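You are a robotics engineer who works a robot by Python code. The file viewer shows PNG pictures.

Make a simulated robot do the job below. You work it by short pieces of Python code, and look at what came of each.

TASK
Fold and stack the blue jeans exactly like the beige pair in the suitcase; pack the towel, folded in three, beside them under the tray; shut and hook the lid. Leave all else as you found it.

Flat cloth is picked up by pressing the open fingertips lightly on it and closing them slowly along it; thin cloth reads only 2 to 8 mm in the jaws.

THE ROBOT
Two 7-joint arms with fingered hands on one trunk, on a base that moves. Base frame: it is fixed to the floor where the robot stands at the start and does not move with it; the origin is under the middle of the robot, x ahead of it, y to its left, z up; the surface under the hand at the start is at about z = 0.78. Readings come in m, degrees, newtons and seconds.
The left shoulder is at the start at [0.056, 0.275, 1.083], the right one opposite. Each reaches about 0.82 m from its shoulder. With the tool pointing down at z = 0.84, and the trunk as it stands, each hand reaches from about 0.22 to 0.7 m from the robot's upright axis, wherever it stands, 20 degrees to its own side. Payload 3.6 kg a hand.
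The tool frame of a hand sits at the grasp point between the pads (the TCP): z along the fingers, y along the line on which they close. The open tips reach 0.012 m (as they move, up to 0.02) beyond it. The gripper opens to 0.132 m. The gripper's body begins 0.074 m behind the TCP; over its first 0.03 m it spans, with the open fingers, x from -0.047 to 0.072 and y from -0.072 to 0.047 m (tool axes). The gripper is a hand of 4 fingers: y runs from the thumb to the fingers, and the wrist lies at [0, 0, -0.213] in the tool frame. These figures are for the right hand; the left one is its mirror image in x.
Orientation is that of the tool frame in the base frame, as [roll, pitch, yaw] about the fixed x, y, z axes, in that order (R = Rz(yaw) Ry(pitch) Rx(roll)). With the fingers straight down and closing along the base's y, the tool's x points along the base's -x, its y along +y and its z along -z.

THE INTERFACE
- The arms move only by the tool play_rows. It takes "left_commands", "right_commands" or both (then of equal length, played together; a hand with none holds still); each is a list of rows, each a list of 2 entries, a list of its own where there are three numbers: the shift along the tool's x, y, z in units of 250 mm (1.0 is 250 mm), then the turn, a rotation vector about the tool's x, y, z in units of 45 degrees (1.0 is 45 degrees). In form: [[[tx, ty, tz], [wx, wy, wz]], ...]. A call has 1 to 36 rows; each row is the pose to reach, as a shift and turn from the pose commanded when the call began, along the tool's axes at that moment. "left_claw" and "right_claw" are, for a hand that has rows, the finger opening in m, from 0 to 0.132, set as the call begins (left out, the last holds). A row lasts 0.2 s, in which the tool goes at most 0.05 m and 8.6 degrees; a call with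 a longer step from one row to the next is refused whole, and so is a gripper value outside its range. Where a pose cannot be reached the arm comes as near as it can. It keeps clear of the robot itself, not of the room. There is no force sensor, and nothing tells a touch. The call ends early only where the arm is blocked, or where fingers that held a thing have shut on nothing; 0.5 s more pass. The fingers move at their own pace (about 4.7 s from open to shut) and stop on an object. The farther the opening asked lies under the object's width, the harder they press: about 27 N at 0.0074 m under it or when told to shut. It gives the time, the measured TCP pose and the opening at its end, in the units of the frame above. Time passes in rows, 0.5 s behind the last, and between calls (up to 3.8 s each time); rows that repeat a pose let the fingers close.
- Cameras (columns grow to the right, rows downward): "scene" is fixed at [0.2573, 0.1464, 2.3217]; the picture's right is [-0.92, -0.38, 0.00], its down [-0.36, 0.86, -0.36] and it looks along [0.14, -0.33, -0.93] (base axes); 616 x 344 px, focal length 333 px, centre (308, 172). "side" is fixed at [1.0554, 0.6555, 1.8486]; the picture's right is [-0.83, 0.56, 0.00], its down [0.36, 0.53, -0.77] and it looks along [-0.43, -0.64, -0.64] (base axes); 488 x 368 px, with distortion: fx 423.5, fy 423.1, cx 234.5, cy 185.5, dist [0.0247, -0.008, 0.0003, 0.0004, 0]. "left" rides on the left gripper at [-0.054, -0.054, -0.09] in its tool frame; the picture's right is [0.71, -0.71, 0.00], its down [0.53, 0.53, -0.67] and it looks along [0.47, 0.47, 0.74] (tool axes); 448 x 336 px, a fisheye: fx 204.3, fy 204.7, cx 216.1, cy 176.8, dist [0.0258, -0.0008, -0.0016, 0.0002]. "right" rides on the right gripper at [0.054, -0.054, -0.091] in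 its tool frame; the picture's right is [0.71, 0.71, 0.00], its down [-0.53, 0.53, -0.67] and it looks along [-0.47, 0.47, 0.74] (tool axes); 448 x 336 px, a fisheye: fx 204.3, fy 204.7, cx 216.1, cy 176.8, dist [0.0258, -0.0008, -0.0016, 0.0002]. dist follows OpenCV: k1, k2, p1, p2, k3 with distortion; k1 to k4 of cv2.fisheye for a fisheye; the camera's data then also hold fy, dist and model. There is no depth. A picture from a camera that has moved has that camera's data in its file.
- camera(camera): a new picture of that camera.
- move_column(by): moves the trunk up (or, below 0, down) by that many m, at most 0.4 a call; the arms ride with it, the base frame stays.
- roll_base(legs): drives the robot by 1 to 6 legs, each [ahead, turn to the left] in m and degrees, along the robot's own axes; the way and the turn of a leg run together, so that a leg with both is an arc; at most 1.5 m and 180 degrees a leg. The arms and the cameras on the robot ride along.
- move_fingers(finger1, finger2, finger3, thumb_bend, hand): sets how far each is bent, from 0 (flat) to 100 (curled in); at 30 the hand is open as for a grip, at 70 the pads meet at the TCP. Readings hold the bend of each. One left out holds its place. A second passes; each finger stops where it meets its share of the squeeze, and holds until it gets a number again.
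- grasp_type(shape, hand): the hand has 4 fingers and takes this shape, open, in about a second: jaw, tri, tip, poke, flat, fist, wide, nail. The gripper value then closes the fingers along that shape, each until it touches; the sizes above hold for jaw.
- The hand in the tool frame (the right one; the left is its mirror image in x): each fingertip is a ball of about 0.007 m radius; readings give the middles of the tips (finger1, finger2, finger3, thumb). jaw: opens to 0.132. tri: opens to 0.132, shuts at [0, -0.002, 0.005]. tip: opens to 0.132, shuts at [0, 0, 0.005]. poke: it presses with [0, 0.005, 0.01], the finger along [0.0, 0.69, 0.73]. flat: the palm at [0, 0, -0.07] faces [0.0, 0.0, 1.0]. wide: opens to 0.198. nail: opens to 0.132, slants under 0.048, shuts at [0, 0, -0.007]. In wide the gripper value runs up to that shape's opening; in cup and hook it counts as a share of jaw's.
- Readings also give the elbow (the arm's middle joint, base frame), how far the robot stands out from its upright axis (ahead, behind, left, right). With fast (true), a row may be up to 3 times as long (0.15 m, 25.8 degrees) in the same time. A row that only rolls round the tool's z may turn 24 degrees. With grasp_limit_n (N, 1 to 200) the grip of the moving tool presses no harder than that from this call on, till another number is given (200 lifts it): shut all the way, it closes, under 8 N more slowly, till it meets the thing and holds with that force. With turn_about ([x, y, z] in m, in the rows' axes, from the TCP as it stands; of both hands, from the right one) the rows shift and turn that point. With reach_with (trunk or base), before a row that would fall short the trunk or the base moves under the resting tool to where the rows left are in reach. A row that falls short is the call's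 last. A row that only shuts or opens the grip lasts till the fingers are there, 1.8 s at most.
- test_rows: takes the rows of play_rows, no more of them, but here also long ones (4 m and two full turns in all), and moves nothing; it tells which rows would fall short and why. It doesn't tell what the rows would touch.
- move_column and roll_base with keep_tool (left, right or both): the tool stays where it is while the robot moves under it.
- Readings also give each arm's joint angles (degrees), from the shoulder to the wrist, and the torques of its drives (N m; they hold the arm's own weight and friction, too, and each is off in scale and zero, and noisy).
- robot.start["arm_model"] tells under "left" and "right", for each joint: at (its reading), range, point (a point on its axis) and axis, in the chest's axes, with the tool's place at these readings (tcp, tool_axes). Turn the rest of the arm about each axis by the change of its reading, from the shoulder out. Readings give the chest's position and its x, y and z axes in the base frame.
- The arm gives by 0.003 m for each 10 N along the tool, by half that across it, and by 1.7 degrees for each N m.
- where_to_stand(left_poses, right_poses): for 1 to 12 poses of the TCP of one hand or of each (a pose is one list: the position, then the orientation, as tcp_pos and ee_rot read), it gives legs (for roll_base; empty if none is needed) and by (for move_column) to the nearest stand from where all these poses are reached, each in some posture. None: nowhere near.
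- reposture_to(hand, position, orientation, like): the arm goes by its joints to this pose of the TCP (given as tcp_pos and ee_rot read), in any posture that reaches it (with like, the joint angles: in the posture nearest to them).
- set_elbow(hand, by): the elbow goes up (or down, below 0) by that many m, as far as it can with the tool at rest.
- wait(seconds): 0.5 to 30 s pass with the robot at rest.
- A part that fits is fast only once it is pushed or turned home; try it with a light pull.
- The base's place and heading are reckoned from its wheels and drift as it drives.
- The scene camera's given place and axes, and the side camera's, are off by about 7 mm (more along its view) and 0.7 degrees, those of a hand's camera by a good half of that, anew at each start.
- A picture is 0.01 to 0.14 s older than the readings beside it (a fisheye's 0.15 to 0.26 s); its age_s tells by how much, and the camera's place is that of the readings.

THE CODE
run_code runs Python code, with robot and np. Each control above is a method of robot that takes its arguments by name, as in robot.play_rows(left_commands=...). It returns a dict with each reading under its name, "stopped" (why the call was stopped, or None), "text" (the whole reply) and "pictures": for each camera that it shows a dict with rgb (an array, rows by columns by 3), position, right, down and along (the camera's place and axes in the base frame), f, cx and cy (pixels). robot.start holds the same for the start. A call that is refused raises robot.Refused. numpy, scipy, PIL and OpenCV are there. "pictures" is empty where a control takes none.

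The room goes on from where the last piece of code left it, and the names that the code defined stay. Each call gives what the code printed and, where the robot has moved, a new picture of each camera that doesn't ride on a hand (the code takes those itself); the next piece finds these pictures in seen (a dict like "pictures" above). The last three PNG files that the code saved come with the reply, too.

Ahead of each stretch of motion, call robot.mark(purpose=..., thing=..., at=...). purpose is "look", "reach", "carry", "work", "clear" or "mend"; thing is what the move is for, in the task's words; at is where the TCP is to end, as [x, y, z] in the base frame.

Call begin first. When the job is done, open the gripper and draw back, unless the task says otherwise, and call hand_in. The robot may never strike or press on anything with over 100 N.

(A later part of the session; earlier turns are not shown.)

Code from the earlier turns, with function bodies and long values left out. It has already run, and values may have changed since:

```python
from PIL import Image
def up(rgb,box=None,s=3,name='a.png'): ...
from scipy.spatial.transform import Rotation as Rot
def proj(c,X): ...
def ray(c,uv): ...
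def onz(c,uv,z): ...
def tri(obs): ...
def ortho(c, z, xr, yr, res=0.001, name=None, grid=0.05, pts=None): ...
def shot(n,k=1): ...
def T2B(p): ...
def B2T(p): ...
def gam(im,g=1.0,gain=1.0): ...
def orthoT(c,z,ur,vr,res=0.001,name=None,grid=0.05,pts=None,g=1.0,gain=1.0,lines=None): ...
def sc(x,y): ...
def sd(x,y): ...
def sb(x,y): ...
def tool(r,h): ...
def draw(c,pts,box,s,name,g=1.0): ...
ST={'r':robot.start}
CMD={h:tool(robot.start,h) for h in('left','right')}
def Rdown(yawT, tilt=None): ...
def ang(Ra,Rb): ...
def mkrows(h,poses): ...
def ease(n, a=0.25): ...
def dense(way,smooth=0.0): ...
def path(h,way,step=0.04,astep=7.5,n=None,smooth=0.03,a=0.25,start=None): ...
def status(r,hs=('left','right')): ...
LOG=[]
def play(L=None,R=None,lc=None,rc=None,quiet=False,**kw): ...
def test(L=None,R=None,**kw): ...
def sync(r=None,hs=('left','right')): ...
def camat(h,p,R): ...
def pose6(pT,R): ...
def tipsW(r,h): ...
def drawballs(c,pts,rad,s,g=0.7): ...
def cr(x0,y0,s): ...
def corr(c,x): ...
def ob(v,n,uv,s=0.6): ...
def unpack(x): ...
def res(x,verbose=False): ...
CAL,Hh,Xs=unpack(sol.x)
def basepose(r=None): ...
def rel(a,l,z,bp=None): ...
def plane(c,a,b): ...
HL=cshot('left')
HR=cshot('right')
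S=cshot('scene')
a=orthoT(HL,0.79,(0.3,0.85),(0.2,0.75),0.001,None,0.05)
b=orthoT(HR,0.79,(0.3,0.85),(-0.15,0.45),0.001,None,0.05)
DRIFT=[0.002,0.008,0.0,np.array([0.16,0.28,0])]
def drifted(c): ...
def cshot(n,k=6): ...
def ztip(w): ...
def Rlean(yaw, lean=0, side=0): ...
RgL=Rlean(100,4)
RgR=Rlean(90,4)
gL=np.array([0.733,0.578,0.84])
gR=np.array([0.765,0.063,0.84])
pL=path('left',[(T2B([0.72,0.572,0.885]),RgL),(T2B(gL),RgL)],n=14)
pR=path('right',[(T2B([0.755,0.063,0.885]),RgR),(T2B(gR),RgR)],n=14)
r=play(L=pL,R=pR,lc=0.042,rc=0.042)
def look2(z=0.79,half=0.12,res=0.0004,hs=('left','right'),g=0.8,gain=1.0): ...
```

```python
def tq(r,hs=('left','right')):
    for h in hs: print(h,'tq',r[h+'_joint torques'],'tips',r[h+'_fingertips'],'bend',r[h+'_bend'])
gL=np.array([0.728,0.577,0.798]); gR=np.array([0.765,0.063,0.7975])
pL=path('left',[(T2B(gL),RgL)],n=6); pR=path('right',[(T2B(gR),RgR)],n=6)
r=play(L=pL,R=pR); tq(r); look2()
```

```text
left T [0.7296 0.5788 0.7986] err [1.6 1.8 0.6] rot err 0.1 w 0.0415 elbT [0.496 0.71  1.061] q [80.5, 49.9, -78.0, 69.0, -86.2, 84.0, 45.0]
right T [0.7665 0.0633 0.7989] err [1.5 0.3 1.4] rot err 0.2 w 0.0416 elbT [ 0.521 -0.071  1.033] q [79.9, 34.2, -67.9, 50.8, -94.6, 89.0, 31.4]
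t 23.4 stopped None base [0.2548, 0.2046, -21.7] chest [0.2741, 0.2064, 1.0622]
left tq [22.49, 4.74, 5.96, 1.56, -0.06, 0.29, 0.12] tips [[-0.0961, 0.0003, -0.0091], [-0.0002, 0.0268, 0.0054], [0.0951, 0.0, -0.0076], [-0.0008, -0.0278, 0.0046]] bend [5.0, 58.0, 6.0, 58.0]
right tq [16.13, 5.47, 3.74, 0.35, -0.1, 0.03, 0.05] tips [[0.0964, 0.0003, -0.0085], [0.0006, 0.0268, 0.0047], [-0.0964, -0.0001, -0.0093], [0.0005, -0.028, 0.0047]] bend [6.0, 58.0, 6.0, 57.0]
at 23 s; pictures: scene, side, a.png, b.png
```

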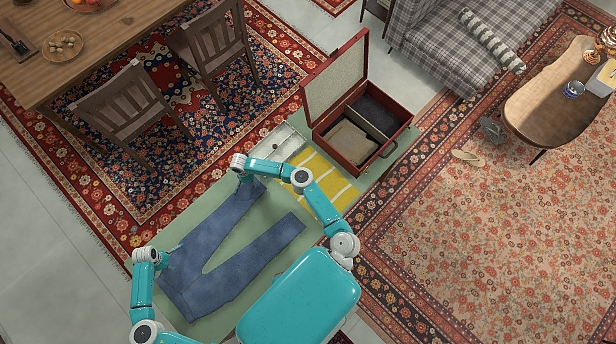

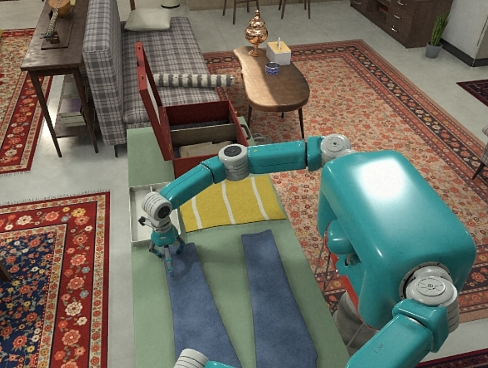

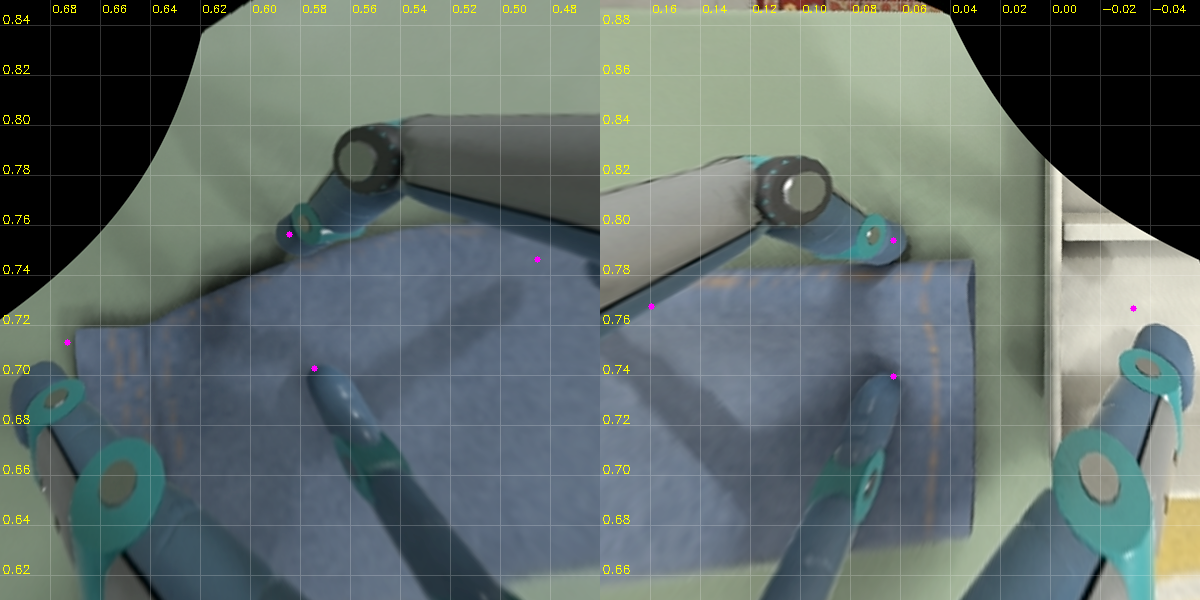

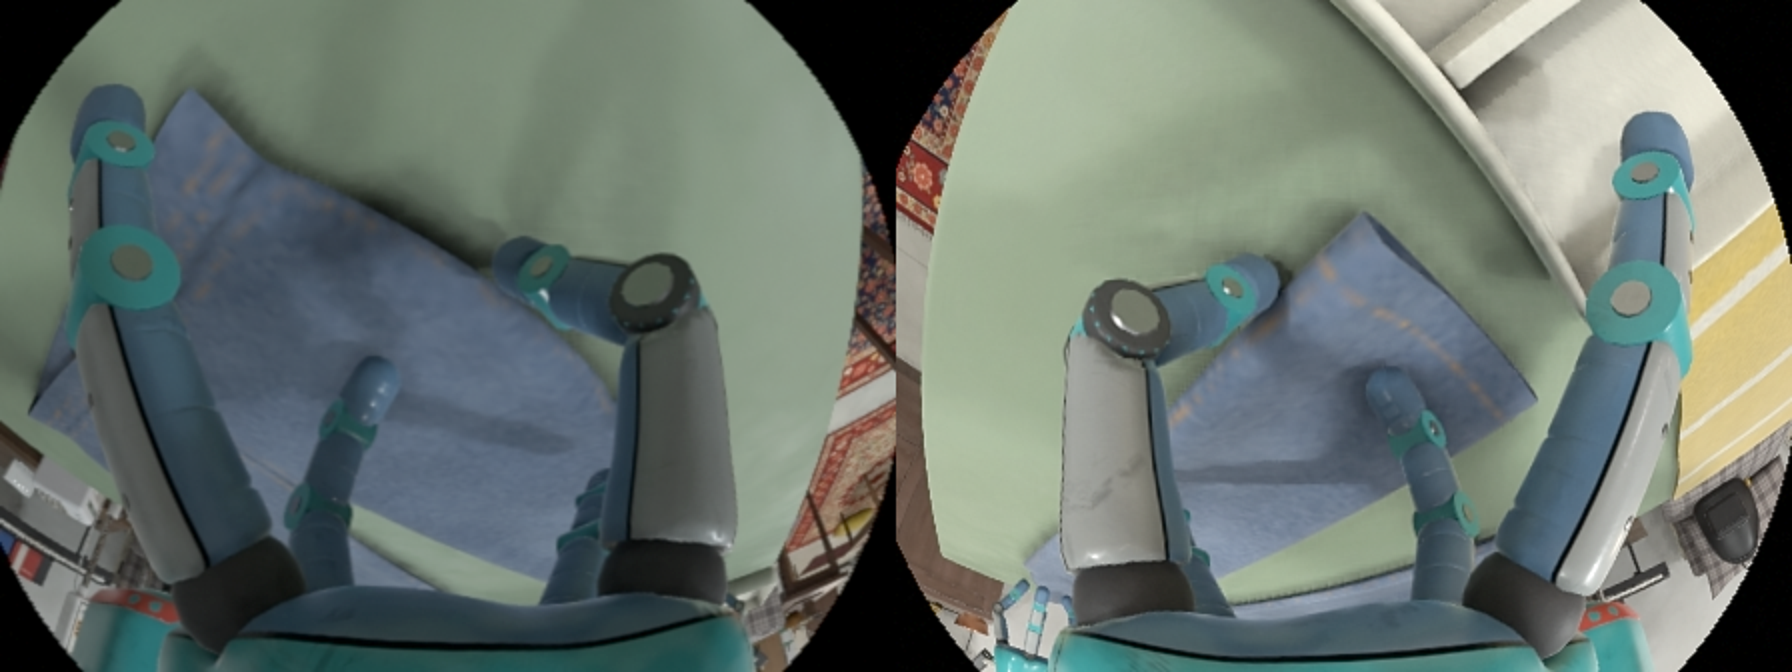

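```python
gL=np.array([0.728,0.577,0.7948]); gR=np.array([0.765,0.063,0.7962])
r=play(L=[(T2B(gL),RgL)]*9,R=[(T2B(gR),RgR)]*9,lc=0.0,rc=0.0); tq(r); look2()
```

```text
left T [0.7298 0.5759 0.798 ] err [ 1.8 -1.1  3.2] rot err 0.3 w 0.0 elbT [0.497 0.71  1.06 ] q [80.5, 49.6, -77.9, 69.1, -86.3, 83.7, 45.1]
right T [0.7659 0.0636 0.7986] err [0.9 0.6 2.4] rot err 0.1 w 0.0 elbT [ 0.521 -0.07   1.033] q [79.9, 34.2, -67.9, 50.8, -94.6, 89.1, 31.5]
t 25.7 stopped None base [0.2548, 0.2046, -21.7] chest [0.2738, 0.2065, 1.0622]
left tq [14.88, 5.83, 2.65, 0.58, 0.41, 0.45, 0.13] tips [[-0.092, 0.0, -0.0066], [-0.0007, 0.0076, 0.0078], [0.0935, -0.0003, -0.0067], [0.0002, -0.0014, 0.0054]] bend [10.0, 68.0, 9.0, 70.0]
right tq [15.39, 5.23, 3.16, 0.01, -0.21, -0.09, 0.05] tips [[0.0931, -0.0002, -0.0074], [-0.0002, 0.0088, 0.0056], [-0.0935, 0.0002, -0.0066], [-0.0006, -0.0049, 0.0059]] bend [10.0, 69.0, 10.0, 70.0]
at 26 s; pictures: scene, side, a.png, b.png
```

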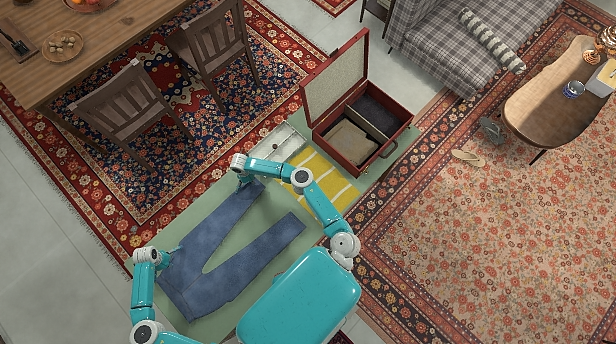

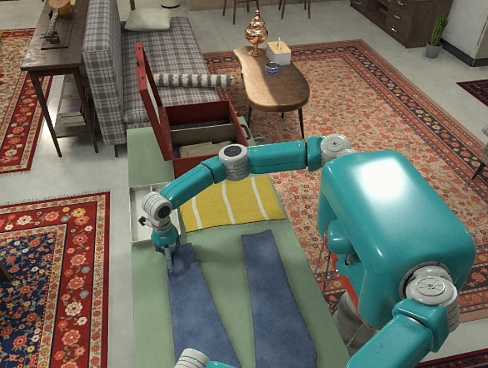

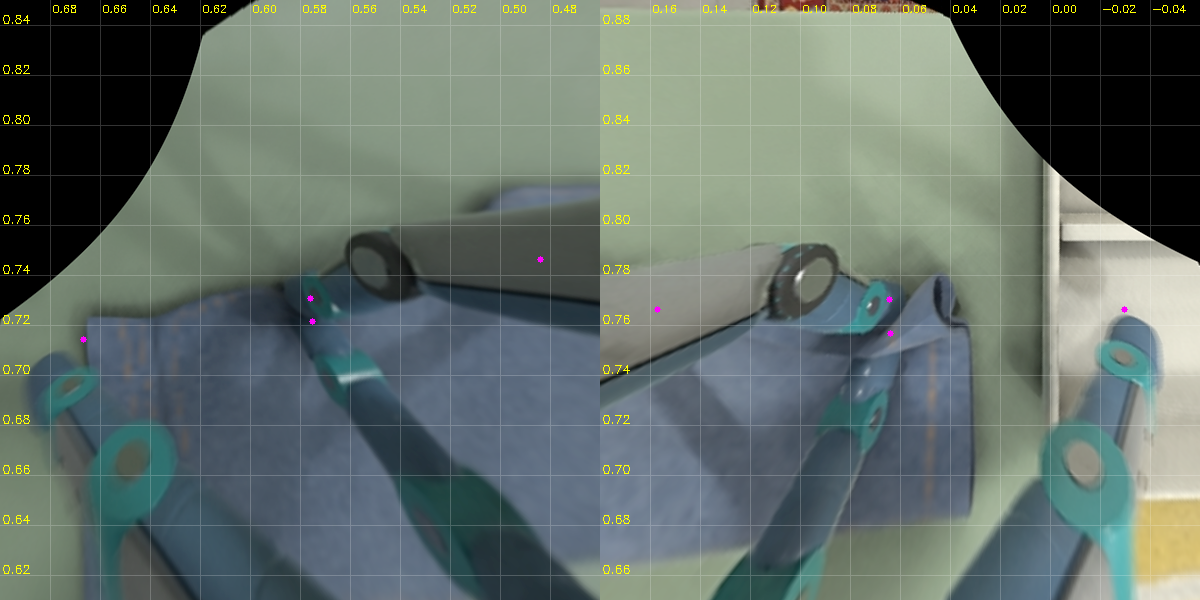

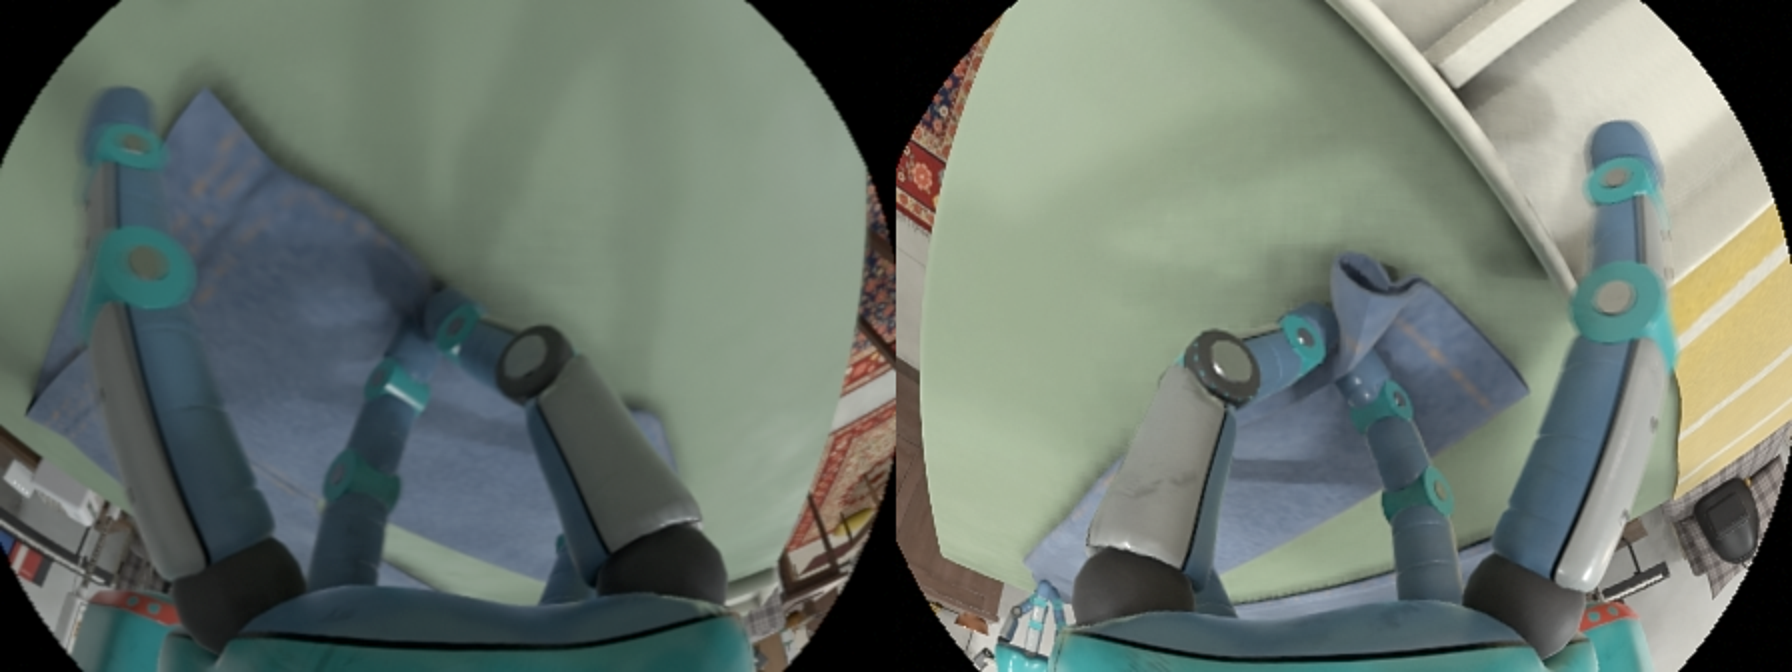

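```python
HL=cshot('left'); HR=cshot('right')
up(gam(HL['rgb'],0.7,1.3),(140,90,330,240),7,'a.png'); up(gam(HR['rgb'],0.7,1.2),(130,90,330,240),7,'b.png')
```

```text
at 27 s; pictures: a.png, b.png
```

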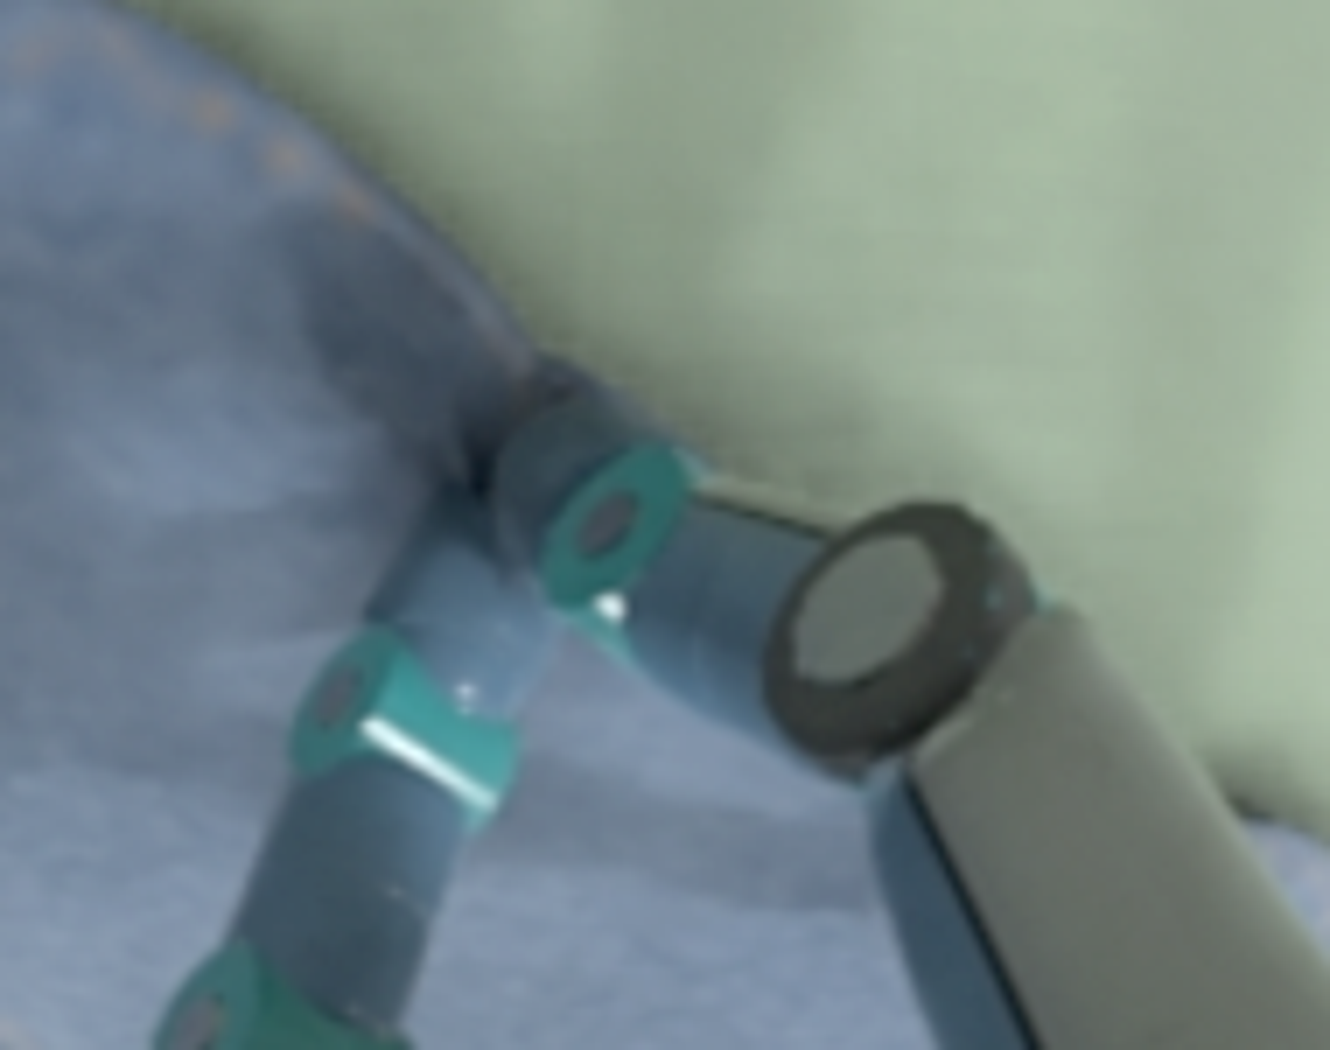

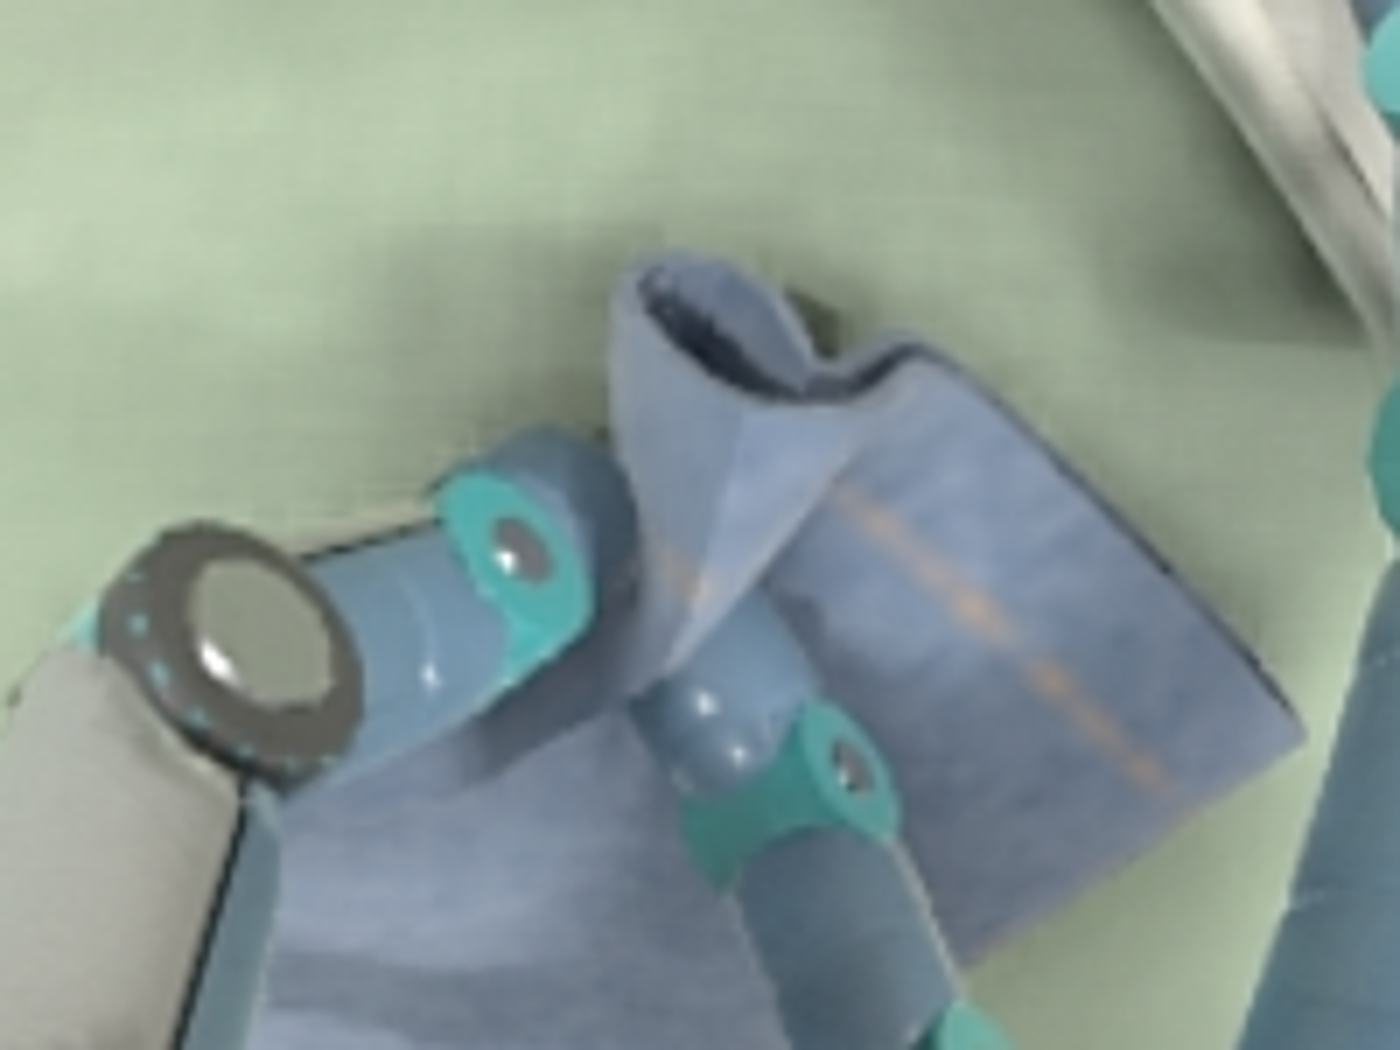

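```python
robot.mark(purpose='work',thing='blue jeans, far leg onto near leg',at=T2B([0.42,0.063,0.81]).tolist())
pL=path('left',[(T2B([0.724,0.577,0.826]),RgL)],n=5); pR=path('right',[(T2B([0.761,0.063,0.828]),RgR)],n=5)
r=play(L=pL,R=pR); tq(r); look2()
```

```text
left T [0.7255 0.5778 0.8263] err [1.5 0.8 0.3] rot err 0.1 w 0.0 elbT [0.493 0.715 1.076] q [82.6, 51.9, -77.1, 71.8, -85.1, 86.5, 46.4]
right T [0.7623 0.0633 0.829 ] err [1.3 0.3 1. ] rot err 0.1 w 0.0 elbT [ 0.521 -0.08   1.048] q [81.8, 36.6, -67.1, 54.5, -93.3, 91.9, 33.4]
t 28.2 stopped None base [0.2548, 0.2046, -21.7] chest [0.2743, 0.2064, 1.0622]
left tq [22.45, 4.56, 5.85, 0.24, -0.09, 0.42, 0.2] tips [[-0.0756, 0.0001, 0.0037], [-0.0007, 0.0076, 0.0078], [0.0765, -0.0002, 0.0039], [0.0002, -0.0014, 0.0054]] bend [28.0, 68.0, 27.0, 70.0]
right tq [17.59, 5.77, 4.3, -0.39, -0.26, 0.15, -0.01] tips [[0.076, -0.0003, 0.0049], [-0.0004, 0.0089, 0.0057], [-0.0761, 0.0003, 0.0037], [-0.0006, -0.0049, 0.0059]] bend [28.0, 69.0, 27.0, 70.0]
at 28 s; pictures: scene, side, a.png, b.png
```

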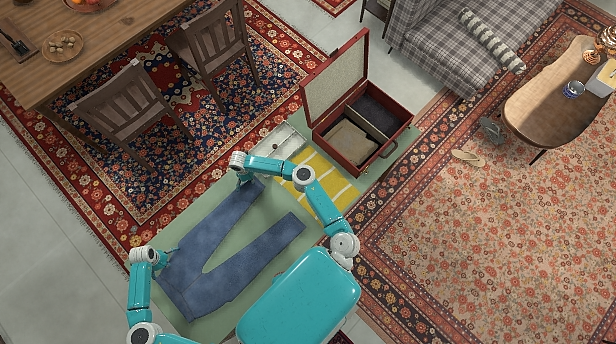

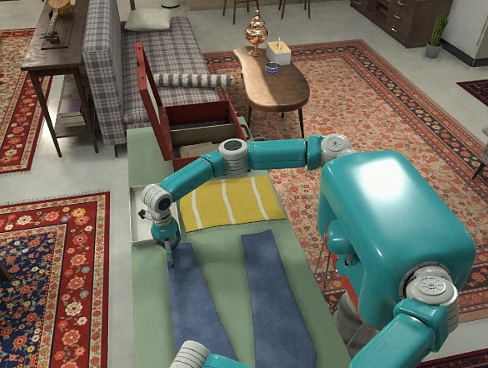

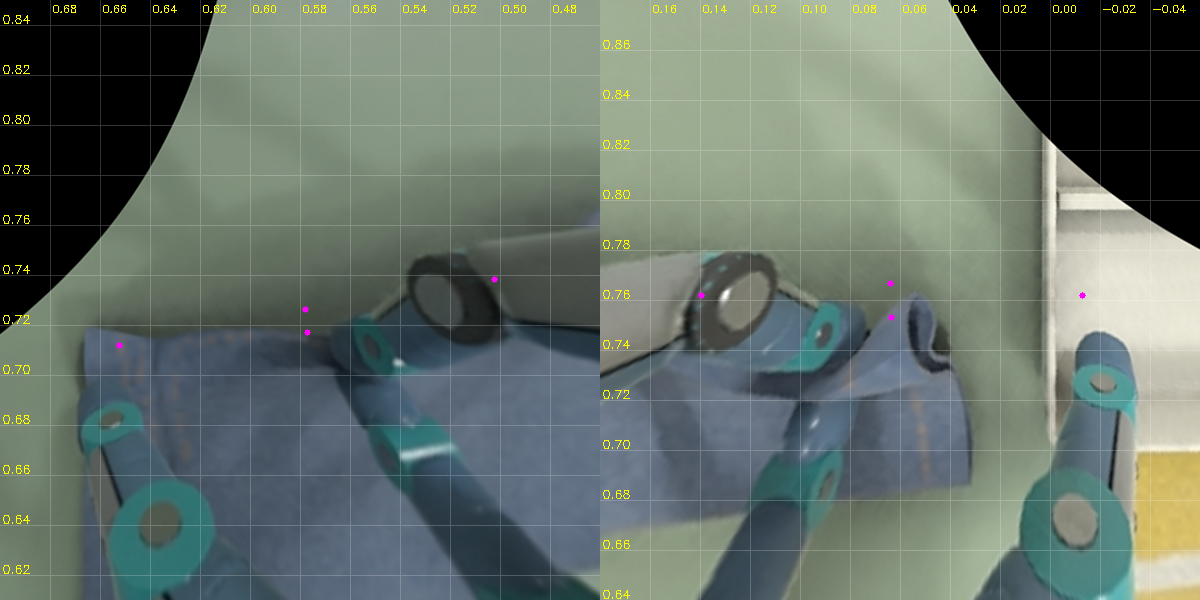

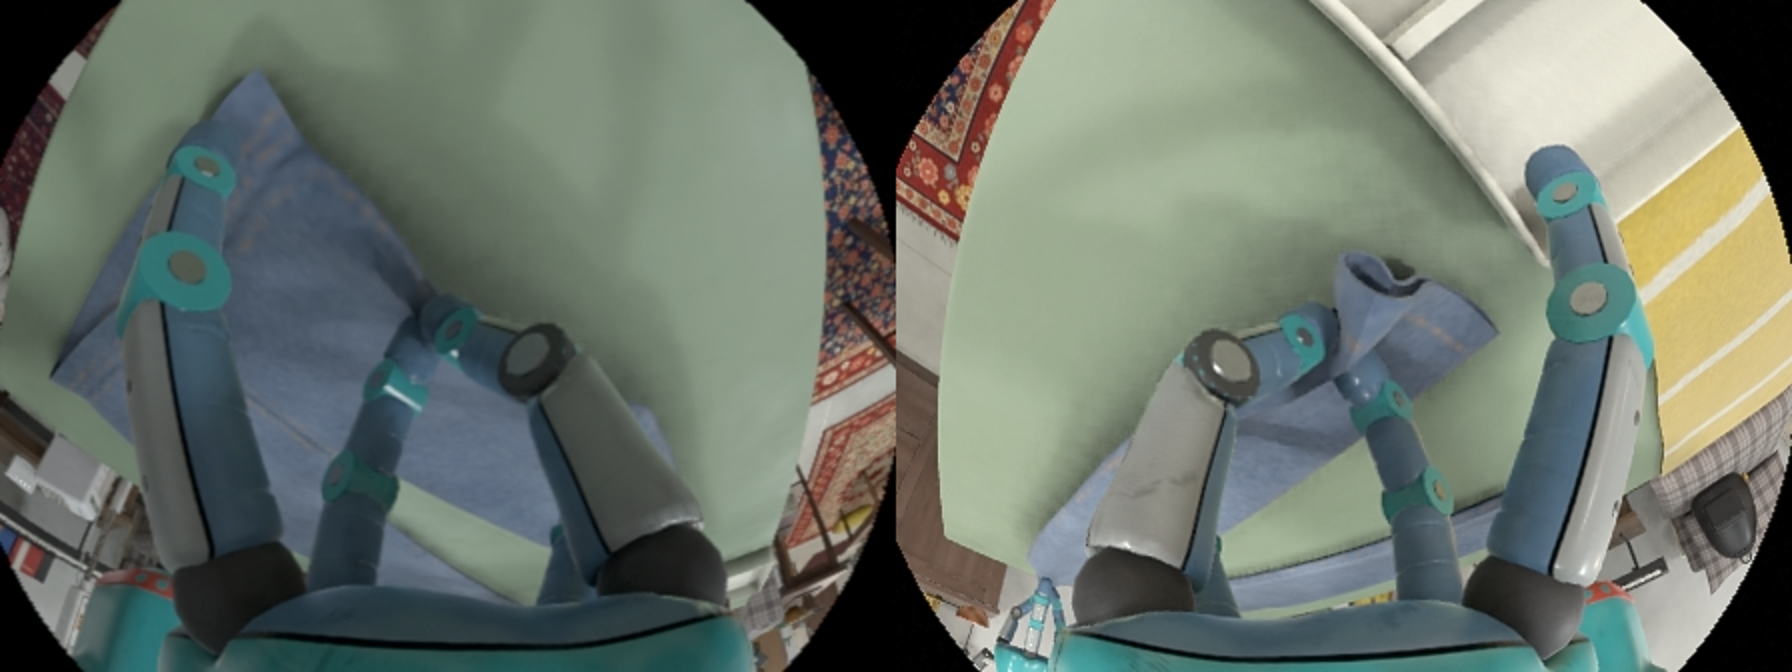

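```python
def flip_way(uc,ru,z0,rz,v0,v1,th0,th1,yaw0,yaw1,lean0,lean1,n=12):
    W=[]
    for k in range(1,n+1):
        f=k/n; th=np.radians(th0+(th1-th0)*f)
        W.append((T2B([uc+ru*np.cos(th),v0+(v1-v0)*f,z0+rz*np.sin(th)]),Rlean(yaw0+(yaw1-yaw0)*f,lean0+(lean1-lean0)*f)))
    return W
for lean in(-20,-10):
    WL=flip_way(0.588,0.148,0.803,0.122,0.577,0.579,25,172,100,80,4,lean)
    WR=flip_way(0.592,0.172,0.803,0.100,0.063,0.061,20,170,90,90,4,lean)
    pL=path('left',WL,n=22,smooth=0.01); pR=path('right',WR,n=22,smooth=0.01)
    print(lean); r=test(L=pL,R=pR)
```

```text
-20
left hand would fall short: row 16, 17, 18, 19, 20, 21, 22 (row 16: joint 4 at its end (1 is at the shoulder); short by 0.016 m and 1.0 degrees; the last pose is in reach with the trunk moved by 0.15 m; with reach_with the robot looks for a place from which the rows are in reach)
right hand would fall short: row 16, 17, 18, 19, 20, 21, 22 (row 16: joint 4, 6 at its end (1 is at the shoulder); short by 0.008 m and 1.0 degrees; the last pose is in reach with the trunk moved by 0.15 m; with reach_with the robot looks for a place from which the rows are in reach)
left fingertips at the last pose, as now bent (base frame): [[0.664, 0.441, 0.821], [0.622, 0.38, 0.81], [0.587, 0.312, 0.812], [0.627, 0.376, 0.815]]
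right fingertips at the last pose, as now bent (base frame): [[0.391, -0.169, 0.817], [0.412, -0.096, 0.813], [0.446, -0.028, 0.817], [0.423, -0.101, 0.817]]
-10
left hand would fall short: row 17, 18, 19, 20, 21, 22 (row 17: joint 4 at its end (1 is at the shoulder); short by 0.008 m and 1.0 degrees; the last pose is in reach with the trunk moved by 0.05 m; with reach_with the robot looks for a place from which the rows are in reach)
right hand would fall short: row 17, 18, 19, 20, 21, 22 (row 17: joint 4 at its end (1 is at the shoulder); short by 0.007 m and 0.0 degrees; the last pose is in reach with the trunk moved by 0.1 m; with reach_with the robot looks for a place from which the rows are in reach)
left fingertips at the last pose, as now bent (base frame): [[0.664, 0.441, 0.818], [0.62, 0.38, 0.811], [0.586, 0.312, 0.814], [0.627, 0.376, 0.814]]
right fingertips at the last pose, as now bent (base frame): [[0.39, -0.168, 0.817], [0.41, -0.096, 0.814], [0.445, -0.028, 0.817], [0.423, -0.1, 0.816]]
at 28 s; pictures: scene, side
```

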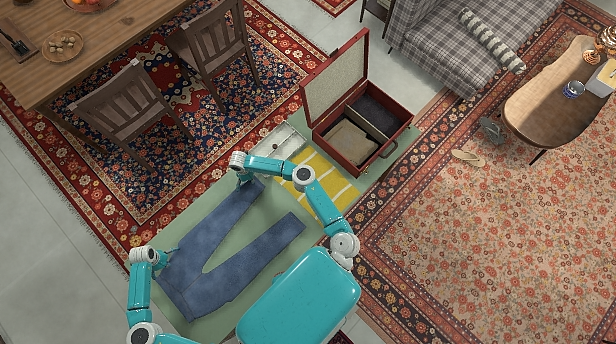

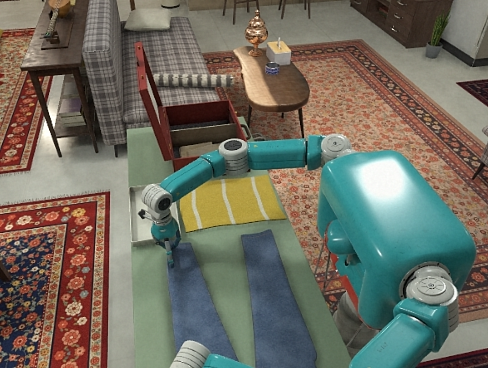

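```python
WL=flip_way(0.588,0.148,0.803,0.124,0.577,0.578,25,63,100,90,4,-4,5)
WR=flip_way(0.592,0.172,0.803,0.100,0.063,0.062,20,67,90,90,4,-4,5)
print(B2T(WL[-1][0]),B2T(WR[-1][0]))
pL=path('left',WL,n=8,smooth=0.01); pR=path('right',WR,n=8,smooth=0.01)
r=play(L=pL,R=pR)
def ride(legs,**kw):
    b0=np.array(ST['r']['robot x, y, heading']); r=robot.roll_base(legs=legs,**kw); b1=np.array(r['robot x, y, heading'])
    Rz=Rot.from_euler('z',b1[2]-b0[2],degrees=True).as_matrix()
    for h in CMD:
        if kw.get('keep_tool') in(h,'both'): continue
        p,R=CMD[h]; CMD[h]=(np.r_[b1[:2],0]+Rz@(p-np.r_[b0[:2],0]),Rz@R)
    ST['r']=r; LOG.append(r); status(r); print('baseT',np.round(basepose(),4)); return r
r=ride([[-0.13,0]]); tq(r)
HL=cshot('left'); HR=cshot('right'); up(gam(np.hstack([HL['rgb'],HR['rgb']]),0.8),None,2,'b.png')
S=cshot('scene'); orthoT(S,0.79,(0.28,0.92),(-0.1,0.75),0.0008,'a.png',0.05)
```

```text
[0.6552 0.578  0.9135] [0.6592 0.062  0.8951]
left T [0.6567 0.5795 0.9141] err [1.5 1.5 0.6] rot err 0.3 w 0.0 elbT [0.442 0.778 1.126] q [86.5, 68.8, -71.8, 102.0, -84.8, 87.7, 52.3]
right T [0.6602 0.0625 0.8955] err [1.  0.5 0.4] rot err 0.2 w 0.0 elbT [ 0.474 -0.179  1.078] q [79.1, 57.3, -61.8, 100.3, -92.0, 92.8, 58.9]
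t 30.5 stopped None base [0.2548, 0.2046, -21.7] chest [0.274, 0.2064, 1.0622]
left T [0.5282 0.5786 0.9138] err [-1.   1.2  0.3] rot err 0.2 w 0.0 elbT [0.307 0.782 1.128] q [86.5, 70.2, -71.4, 104.4, -84.6, 87.6, 53.3]
right T [0.5306 0.0614 0.8956] err [-1.7  0.1  0.5] rot err 0.2 w 0.0 elbT [ 0.339 -0.182  1.081] q [79.3, 58.1, -61.4, 102.6, -91.9, 93.1, 60.4]
t 32.0 stopped None base [0.1372, 0.2512, -21.8] chest [0.1617, 0.2498, 1.0626]
baseT [ 0.0356  0.284  -0.3   ]
left tq [17.27, 4.31, 6.24, 0.14, -0.22, 0.48, 0.13] tips [[-0.0756, 0.0001, 0.0037], [-0.0007, 0.0076, 0.0078], [0.0765, -0.0002, 0.0039], [0.0002, -0.0014, 0.0054]] bend [28.0, 68.0, 27.0, 70.0]
right tq [14.19, 5.34, 5.54, -0.75, -0.29, 0.22, 0.01] tips [[0.076, -0.0003, 0.0049], [-0.0004, 0.0089, 0.0057], [-0.0761, 0.0003, 0.0037], [0.0001, -0.0067, 0.0058]] bend [28.0, 70.0, 27.0, 70.0]
at 33 s; pictures: scene, side, b.png, a.png
```

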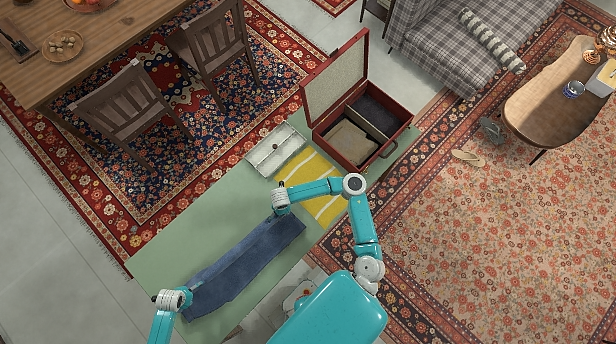

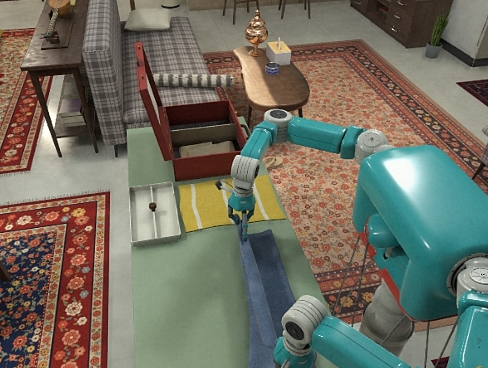

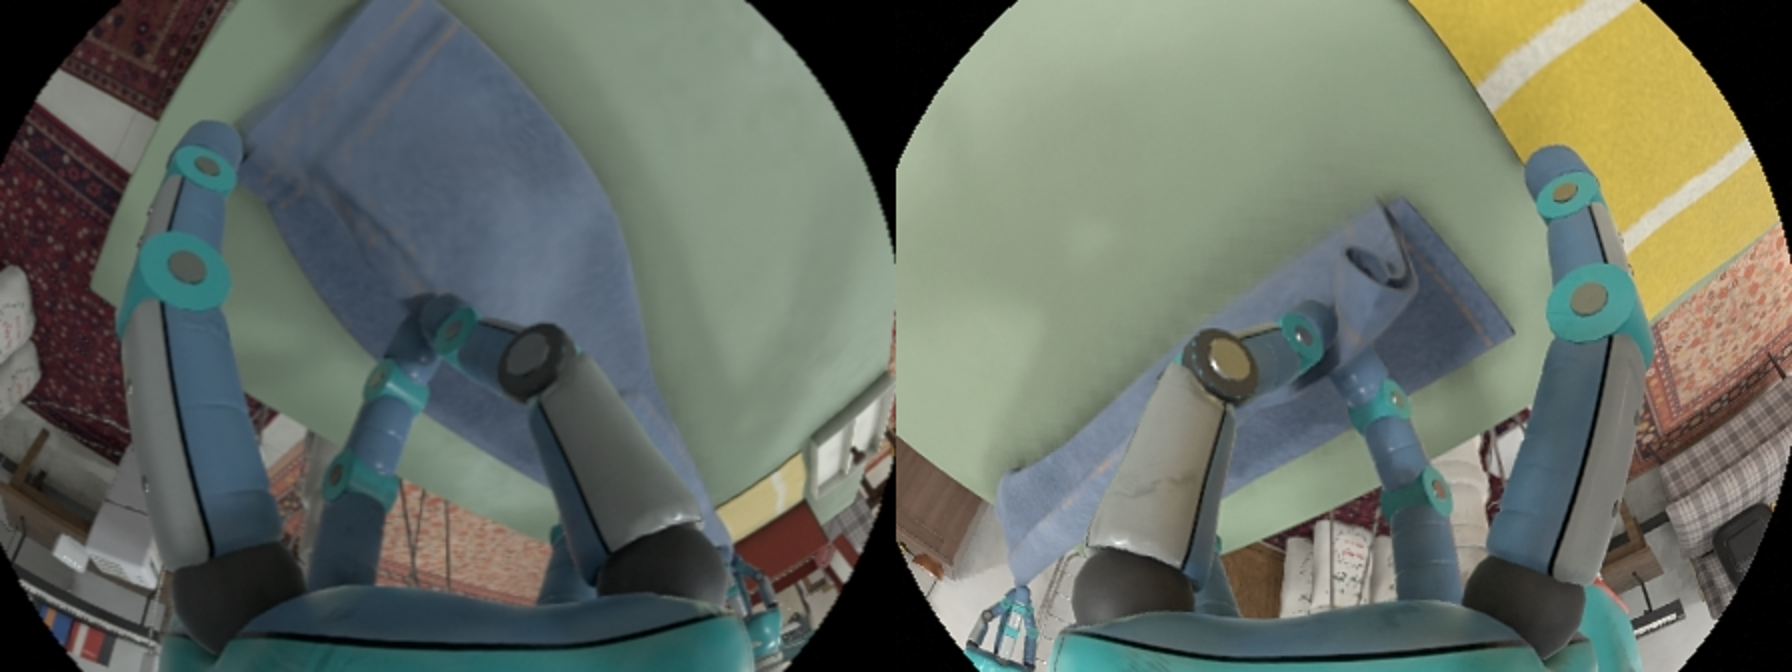

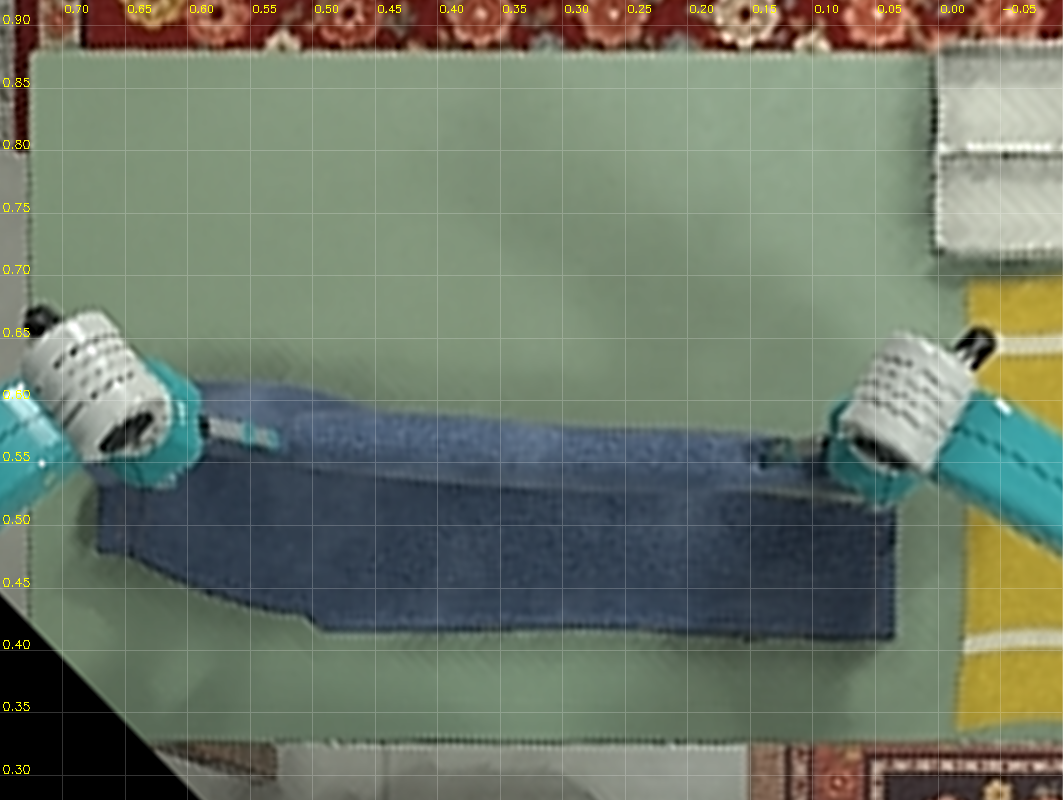

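```python
WL=flip_way(0.592,0.143,0.803,0.122,0.577,0.578,117,170,90,82,-4,-25,8)
WR=flip_way(0.590,0.168,0.803,0.098,0.061,0.060,112,168,90,90,-4,-25,8)
print(B2T(WL[-1][0]),B2T(WR[-1][0]))
pL=path('left',WL,n=11,smooth=0.01); pR=path('right',WR,n=11,smooth=0.01)
t=test(L=pL,R=pR)
if 'every row is in reach' in t['text']:
    r=play(L=pL,R=pR); tq(r); look2(z=0.80)
    S=cshot('scene'); orthoT(S,0.795,(0.28,0.72),(-0.1,0.75),0.0007,'c.png',0.05)
```

```text
[0.4512 0.578  0.8242] [0.4257 0.06   0.8234]
every row is in reach
left fingertips at the last pose, as now bent (base frame): [[0.667, 0.44, 0.825], [0.628, 0.377, 0.814], [0.595, 0.307, 0.815], [0.633, 0.373, 0.819]]
right fingertips at the last pose, as now bent (base frame): [[0.39, -0.169, 0.82], [0.411, -0.097, 0.816], [0.445, -0.029, 0.821], [0.423, -0.102, 0.821]]
left T [0.4501 0.579  0.8244] err [-1.   1.   0.2] rot err 0.5 w 0.0 elbT [0.248 0.832 1.092] q [69.3, 81.0, -75.1, 139.2, -124.3, 72.2, 74.2]
right T [0.4228 0.0607 0.8239] err [-2.9  0.7  0.5] rot err 0.4 w 0.0 elbT [ 0.287 -0.234  1.037] q [63.6, 67.0, -66.8, 142.7, -127.4, 86.3, 90.1]
t 37.2 stopped None base [0.1372, 0.2513, -21.8] chest [0.1617, 0.2496, 1.0626]
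left tq [12.69, 5.43, 5.7, 2.39, -0.27, 0.23, 0.16] tips [[-0.0756, 0.0001, 0.0037], [-0.0007, 0.0063, 0.0067], [0.0765, -0.0002, 0.0039], [0.0002, -0.0016, 0.0063]] bend [28.0, 69.0, 27.0, 70.0]
right tq [9.71, 4.81, 4.16, 0.35, -0.3, 0.26, 0.0] tips [[0.076, -0.0003, 0.0049], [-0.0006, 0.0064, 0.0046], [-0.0761, 0.0003, 0.0037], [-0.0004, -0.0057, 0.0076]] bend [28.0, 70.0, 27.0, 70.0]
at 38 s; pictures: scene, side, a.png, b.png, c.png
```

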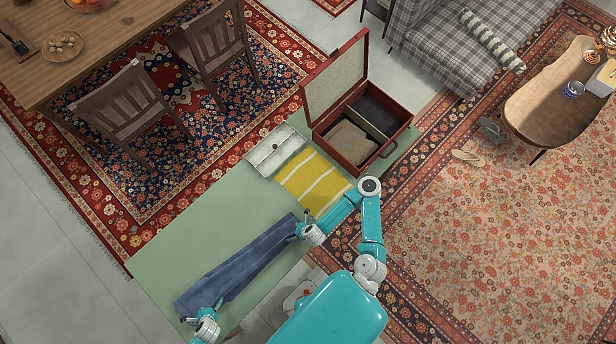

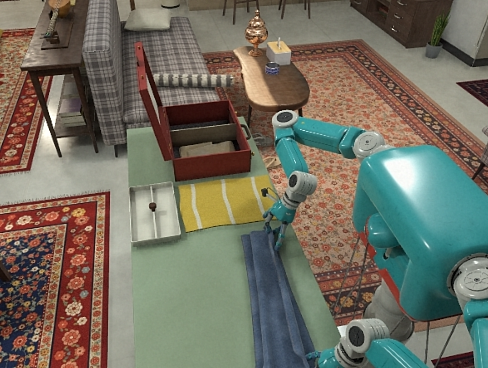

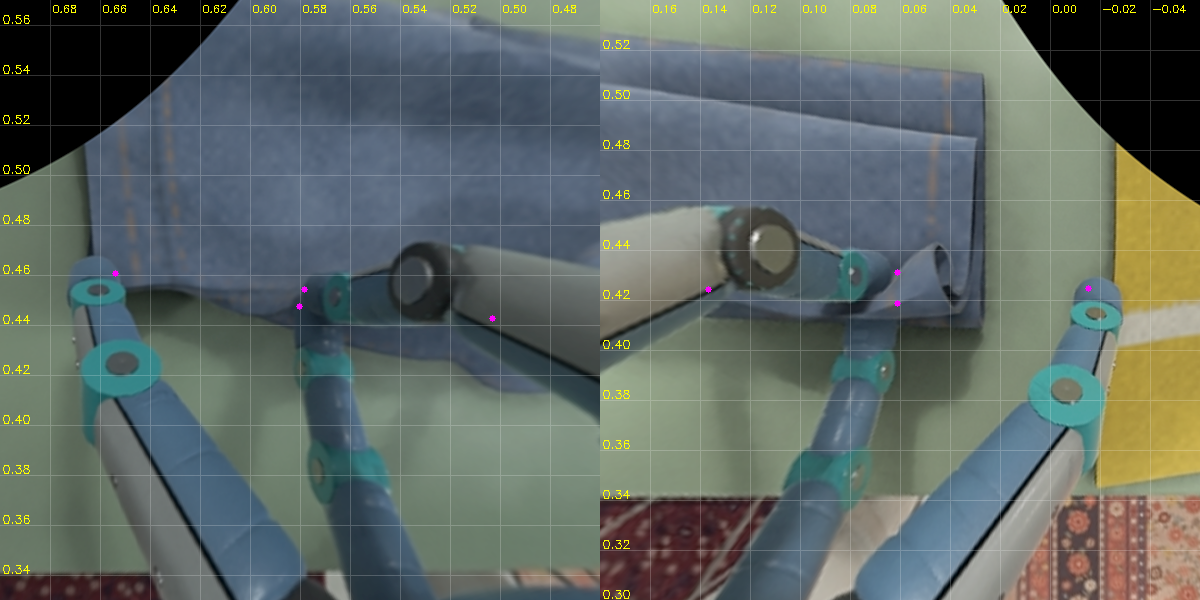

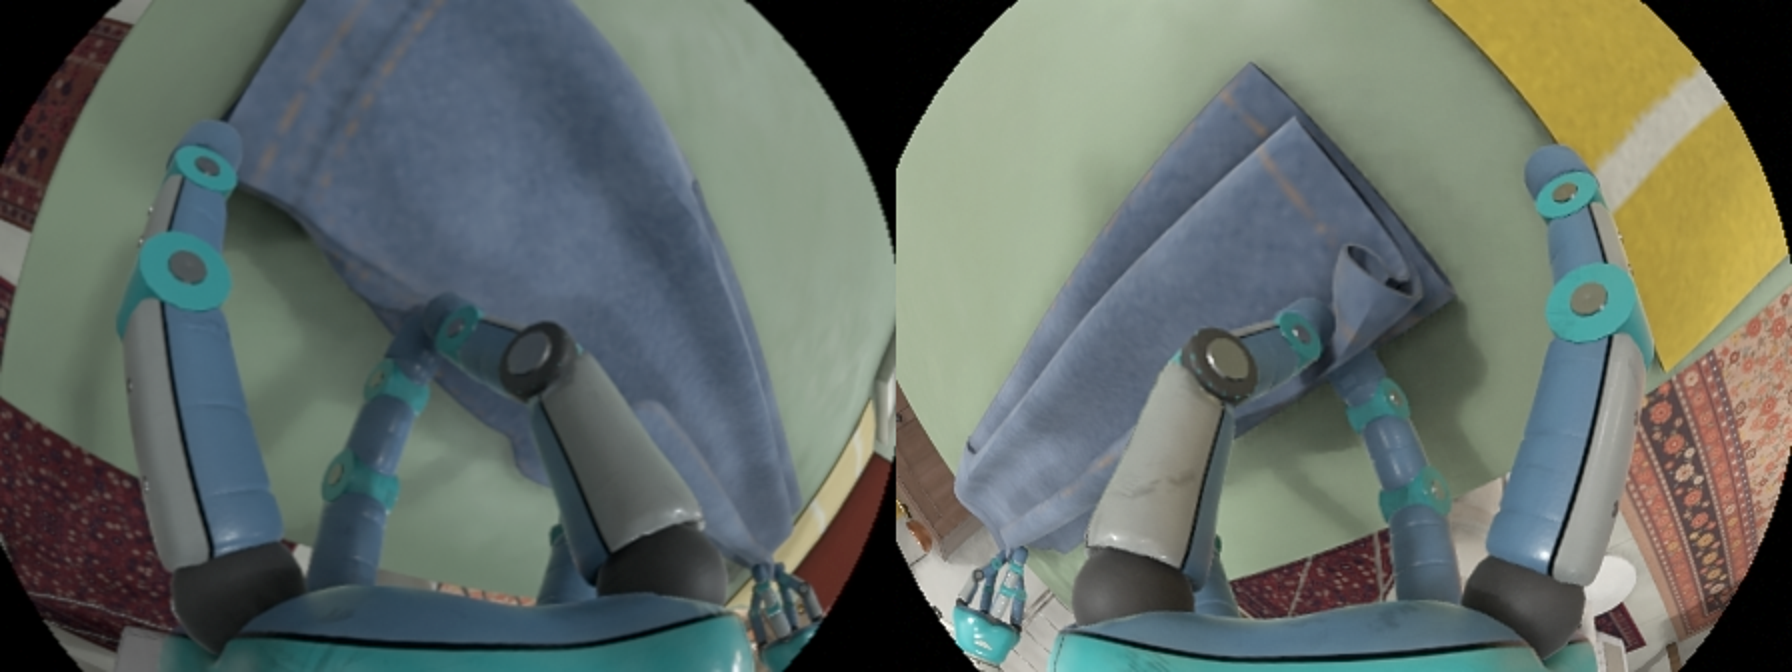

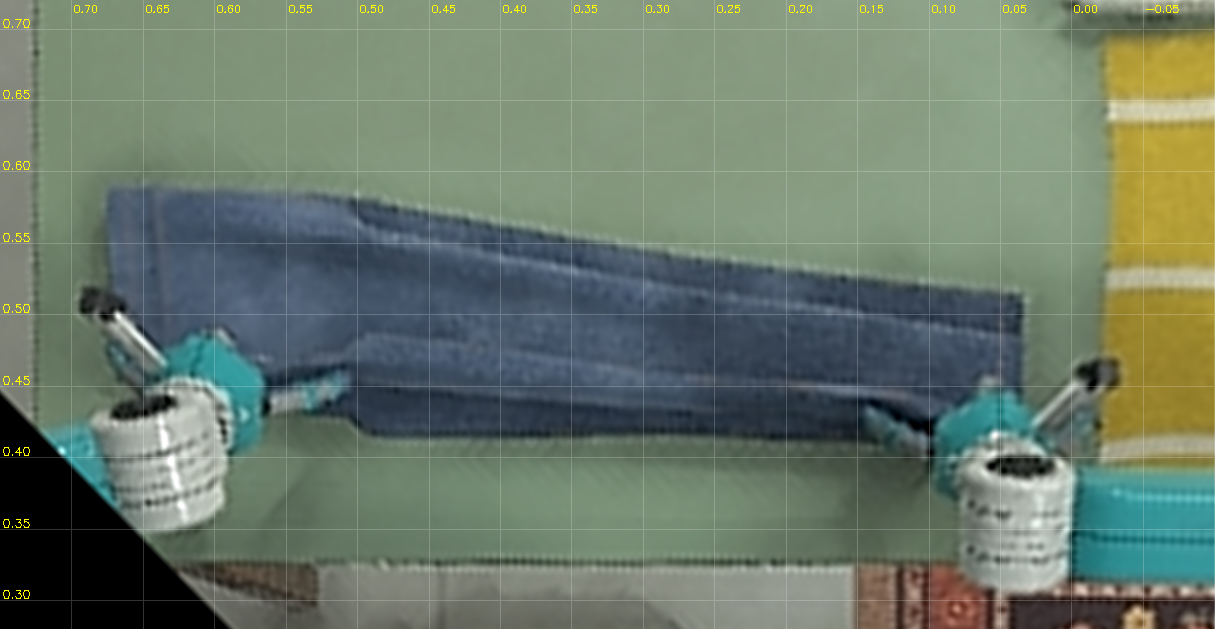

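```python
D=cshot('side',10); up(gam(D['rgb'],0.7,1.2),(220,200,360,368),7,'a.png')
HL=cshot('left'); HR=cshot('right')
up(gam(HL['rgb'],0.8,1.4),(130,20,430,310),4,'b.png'); up(gam(HR['rgb'],0.8,1.3),(10,10,310,300),4,'c.png')
```

```text
at 38 s; pictures: a.png, b.png, c.png
```

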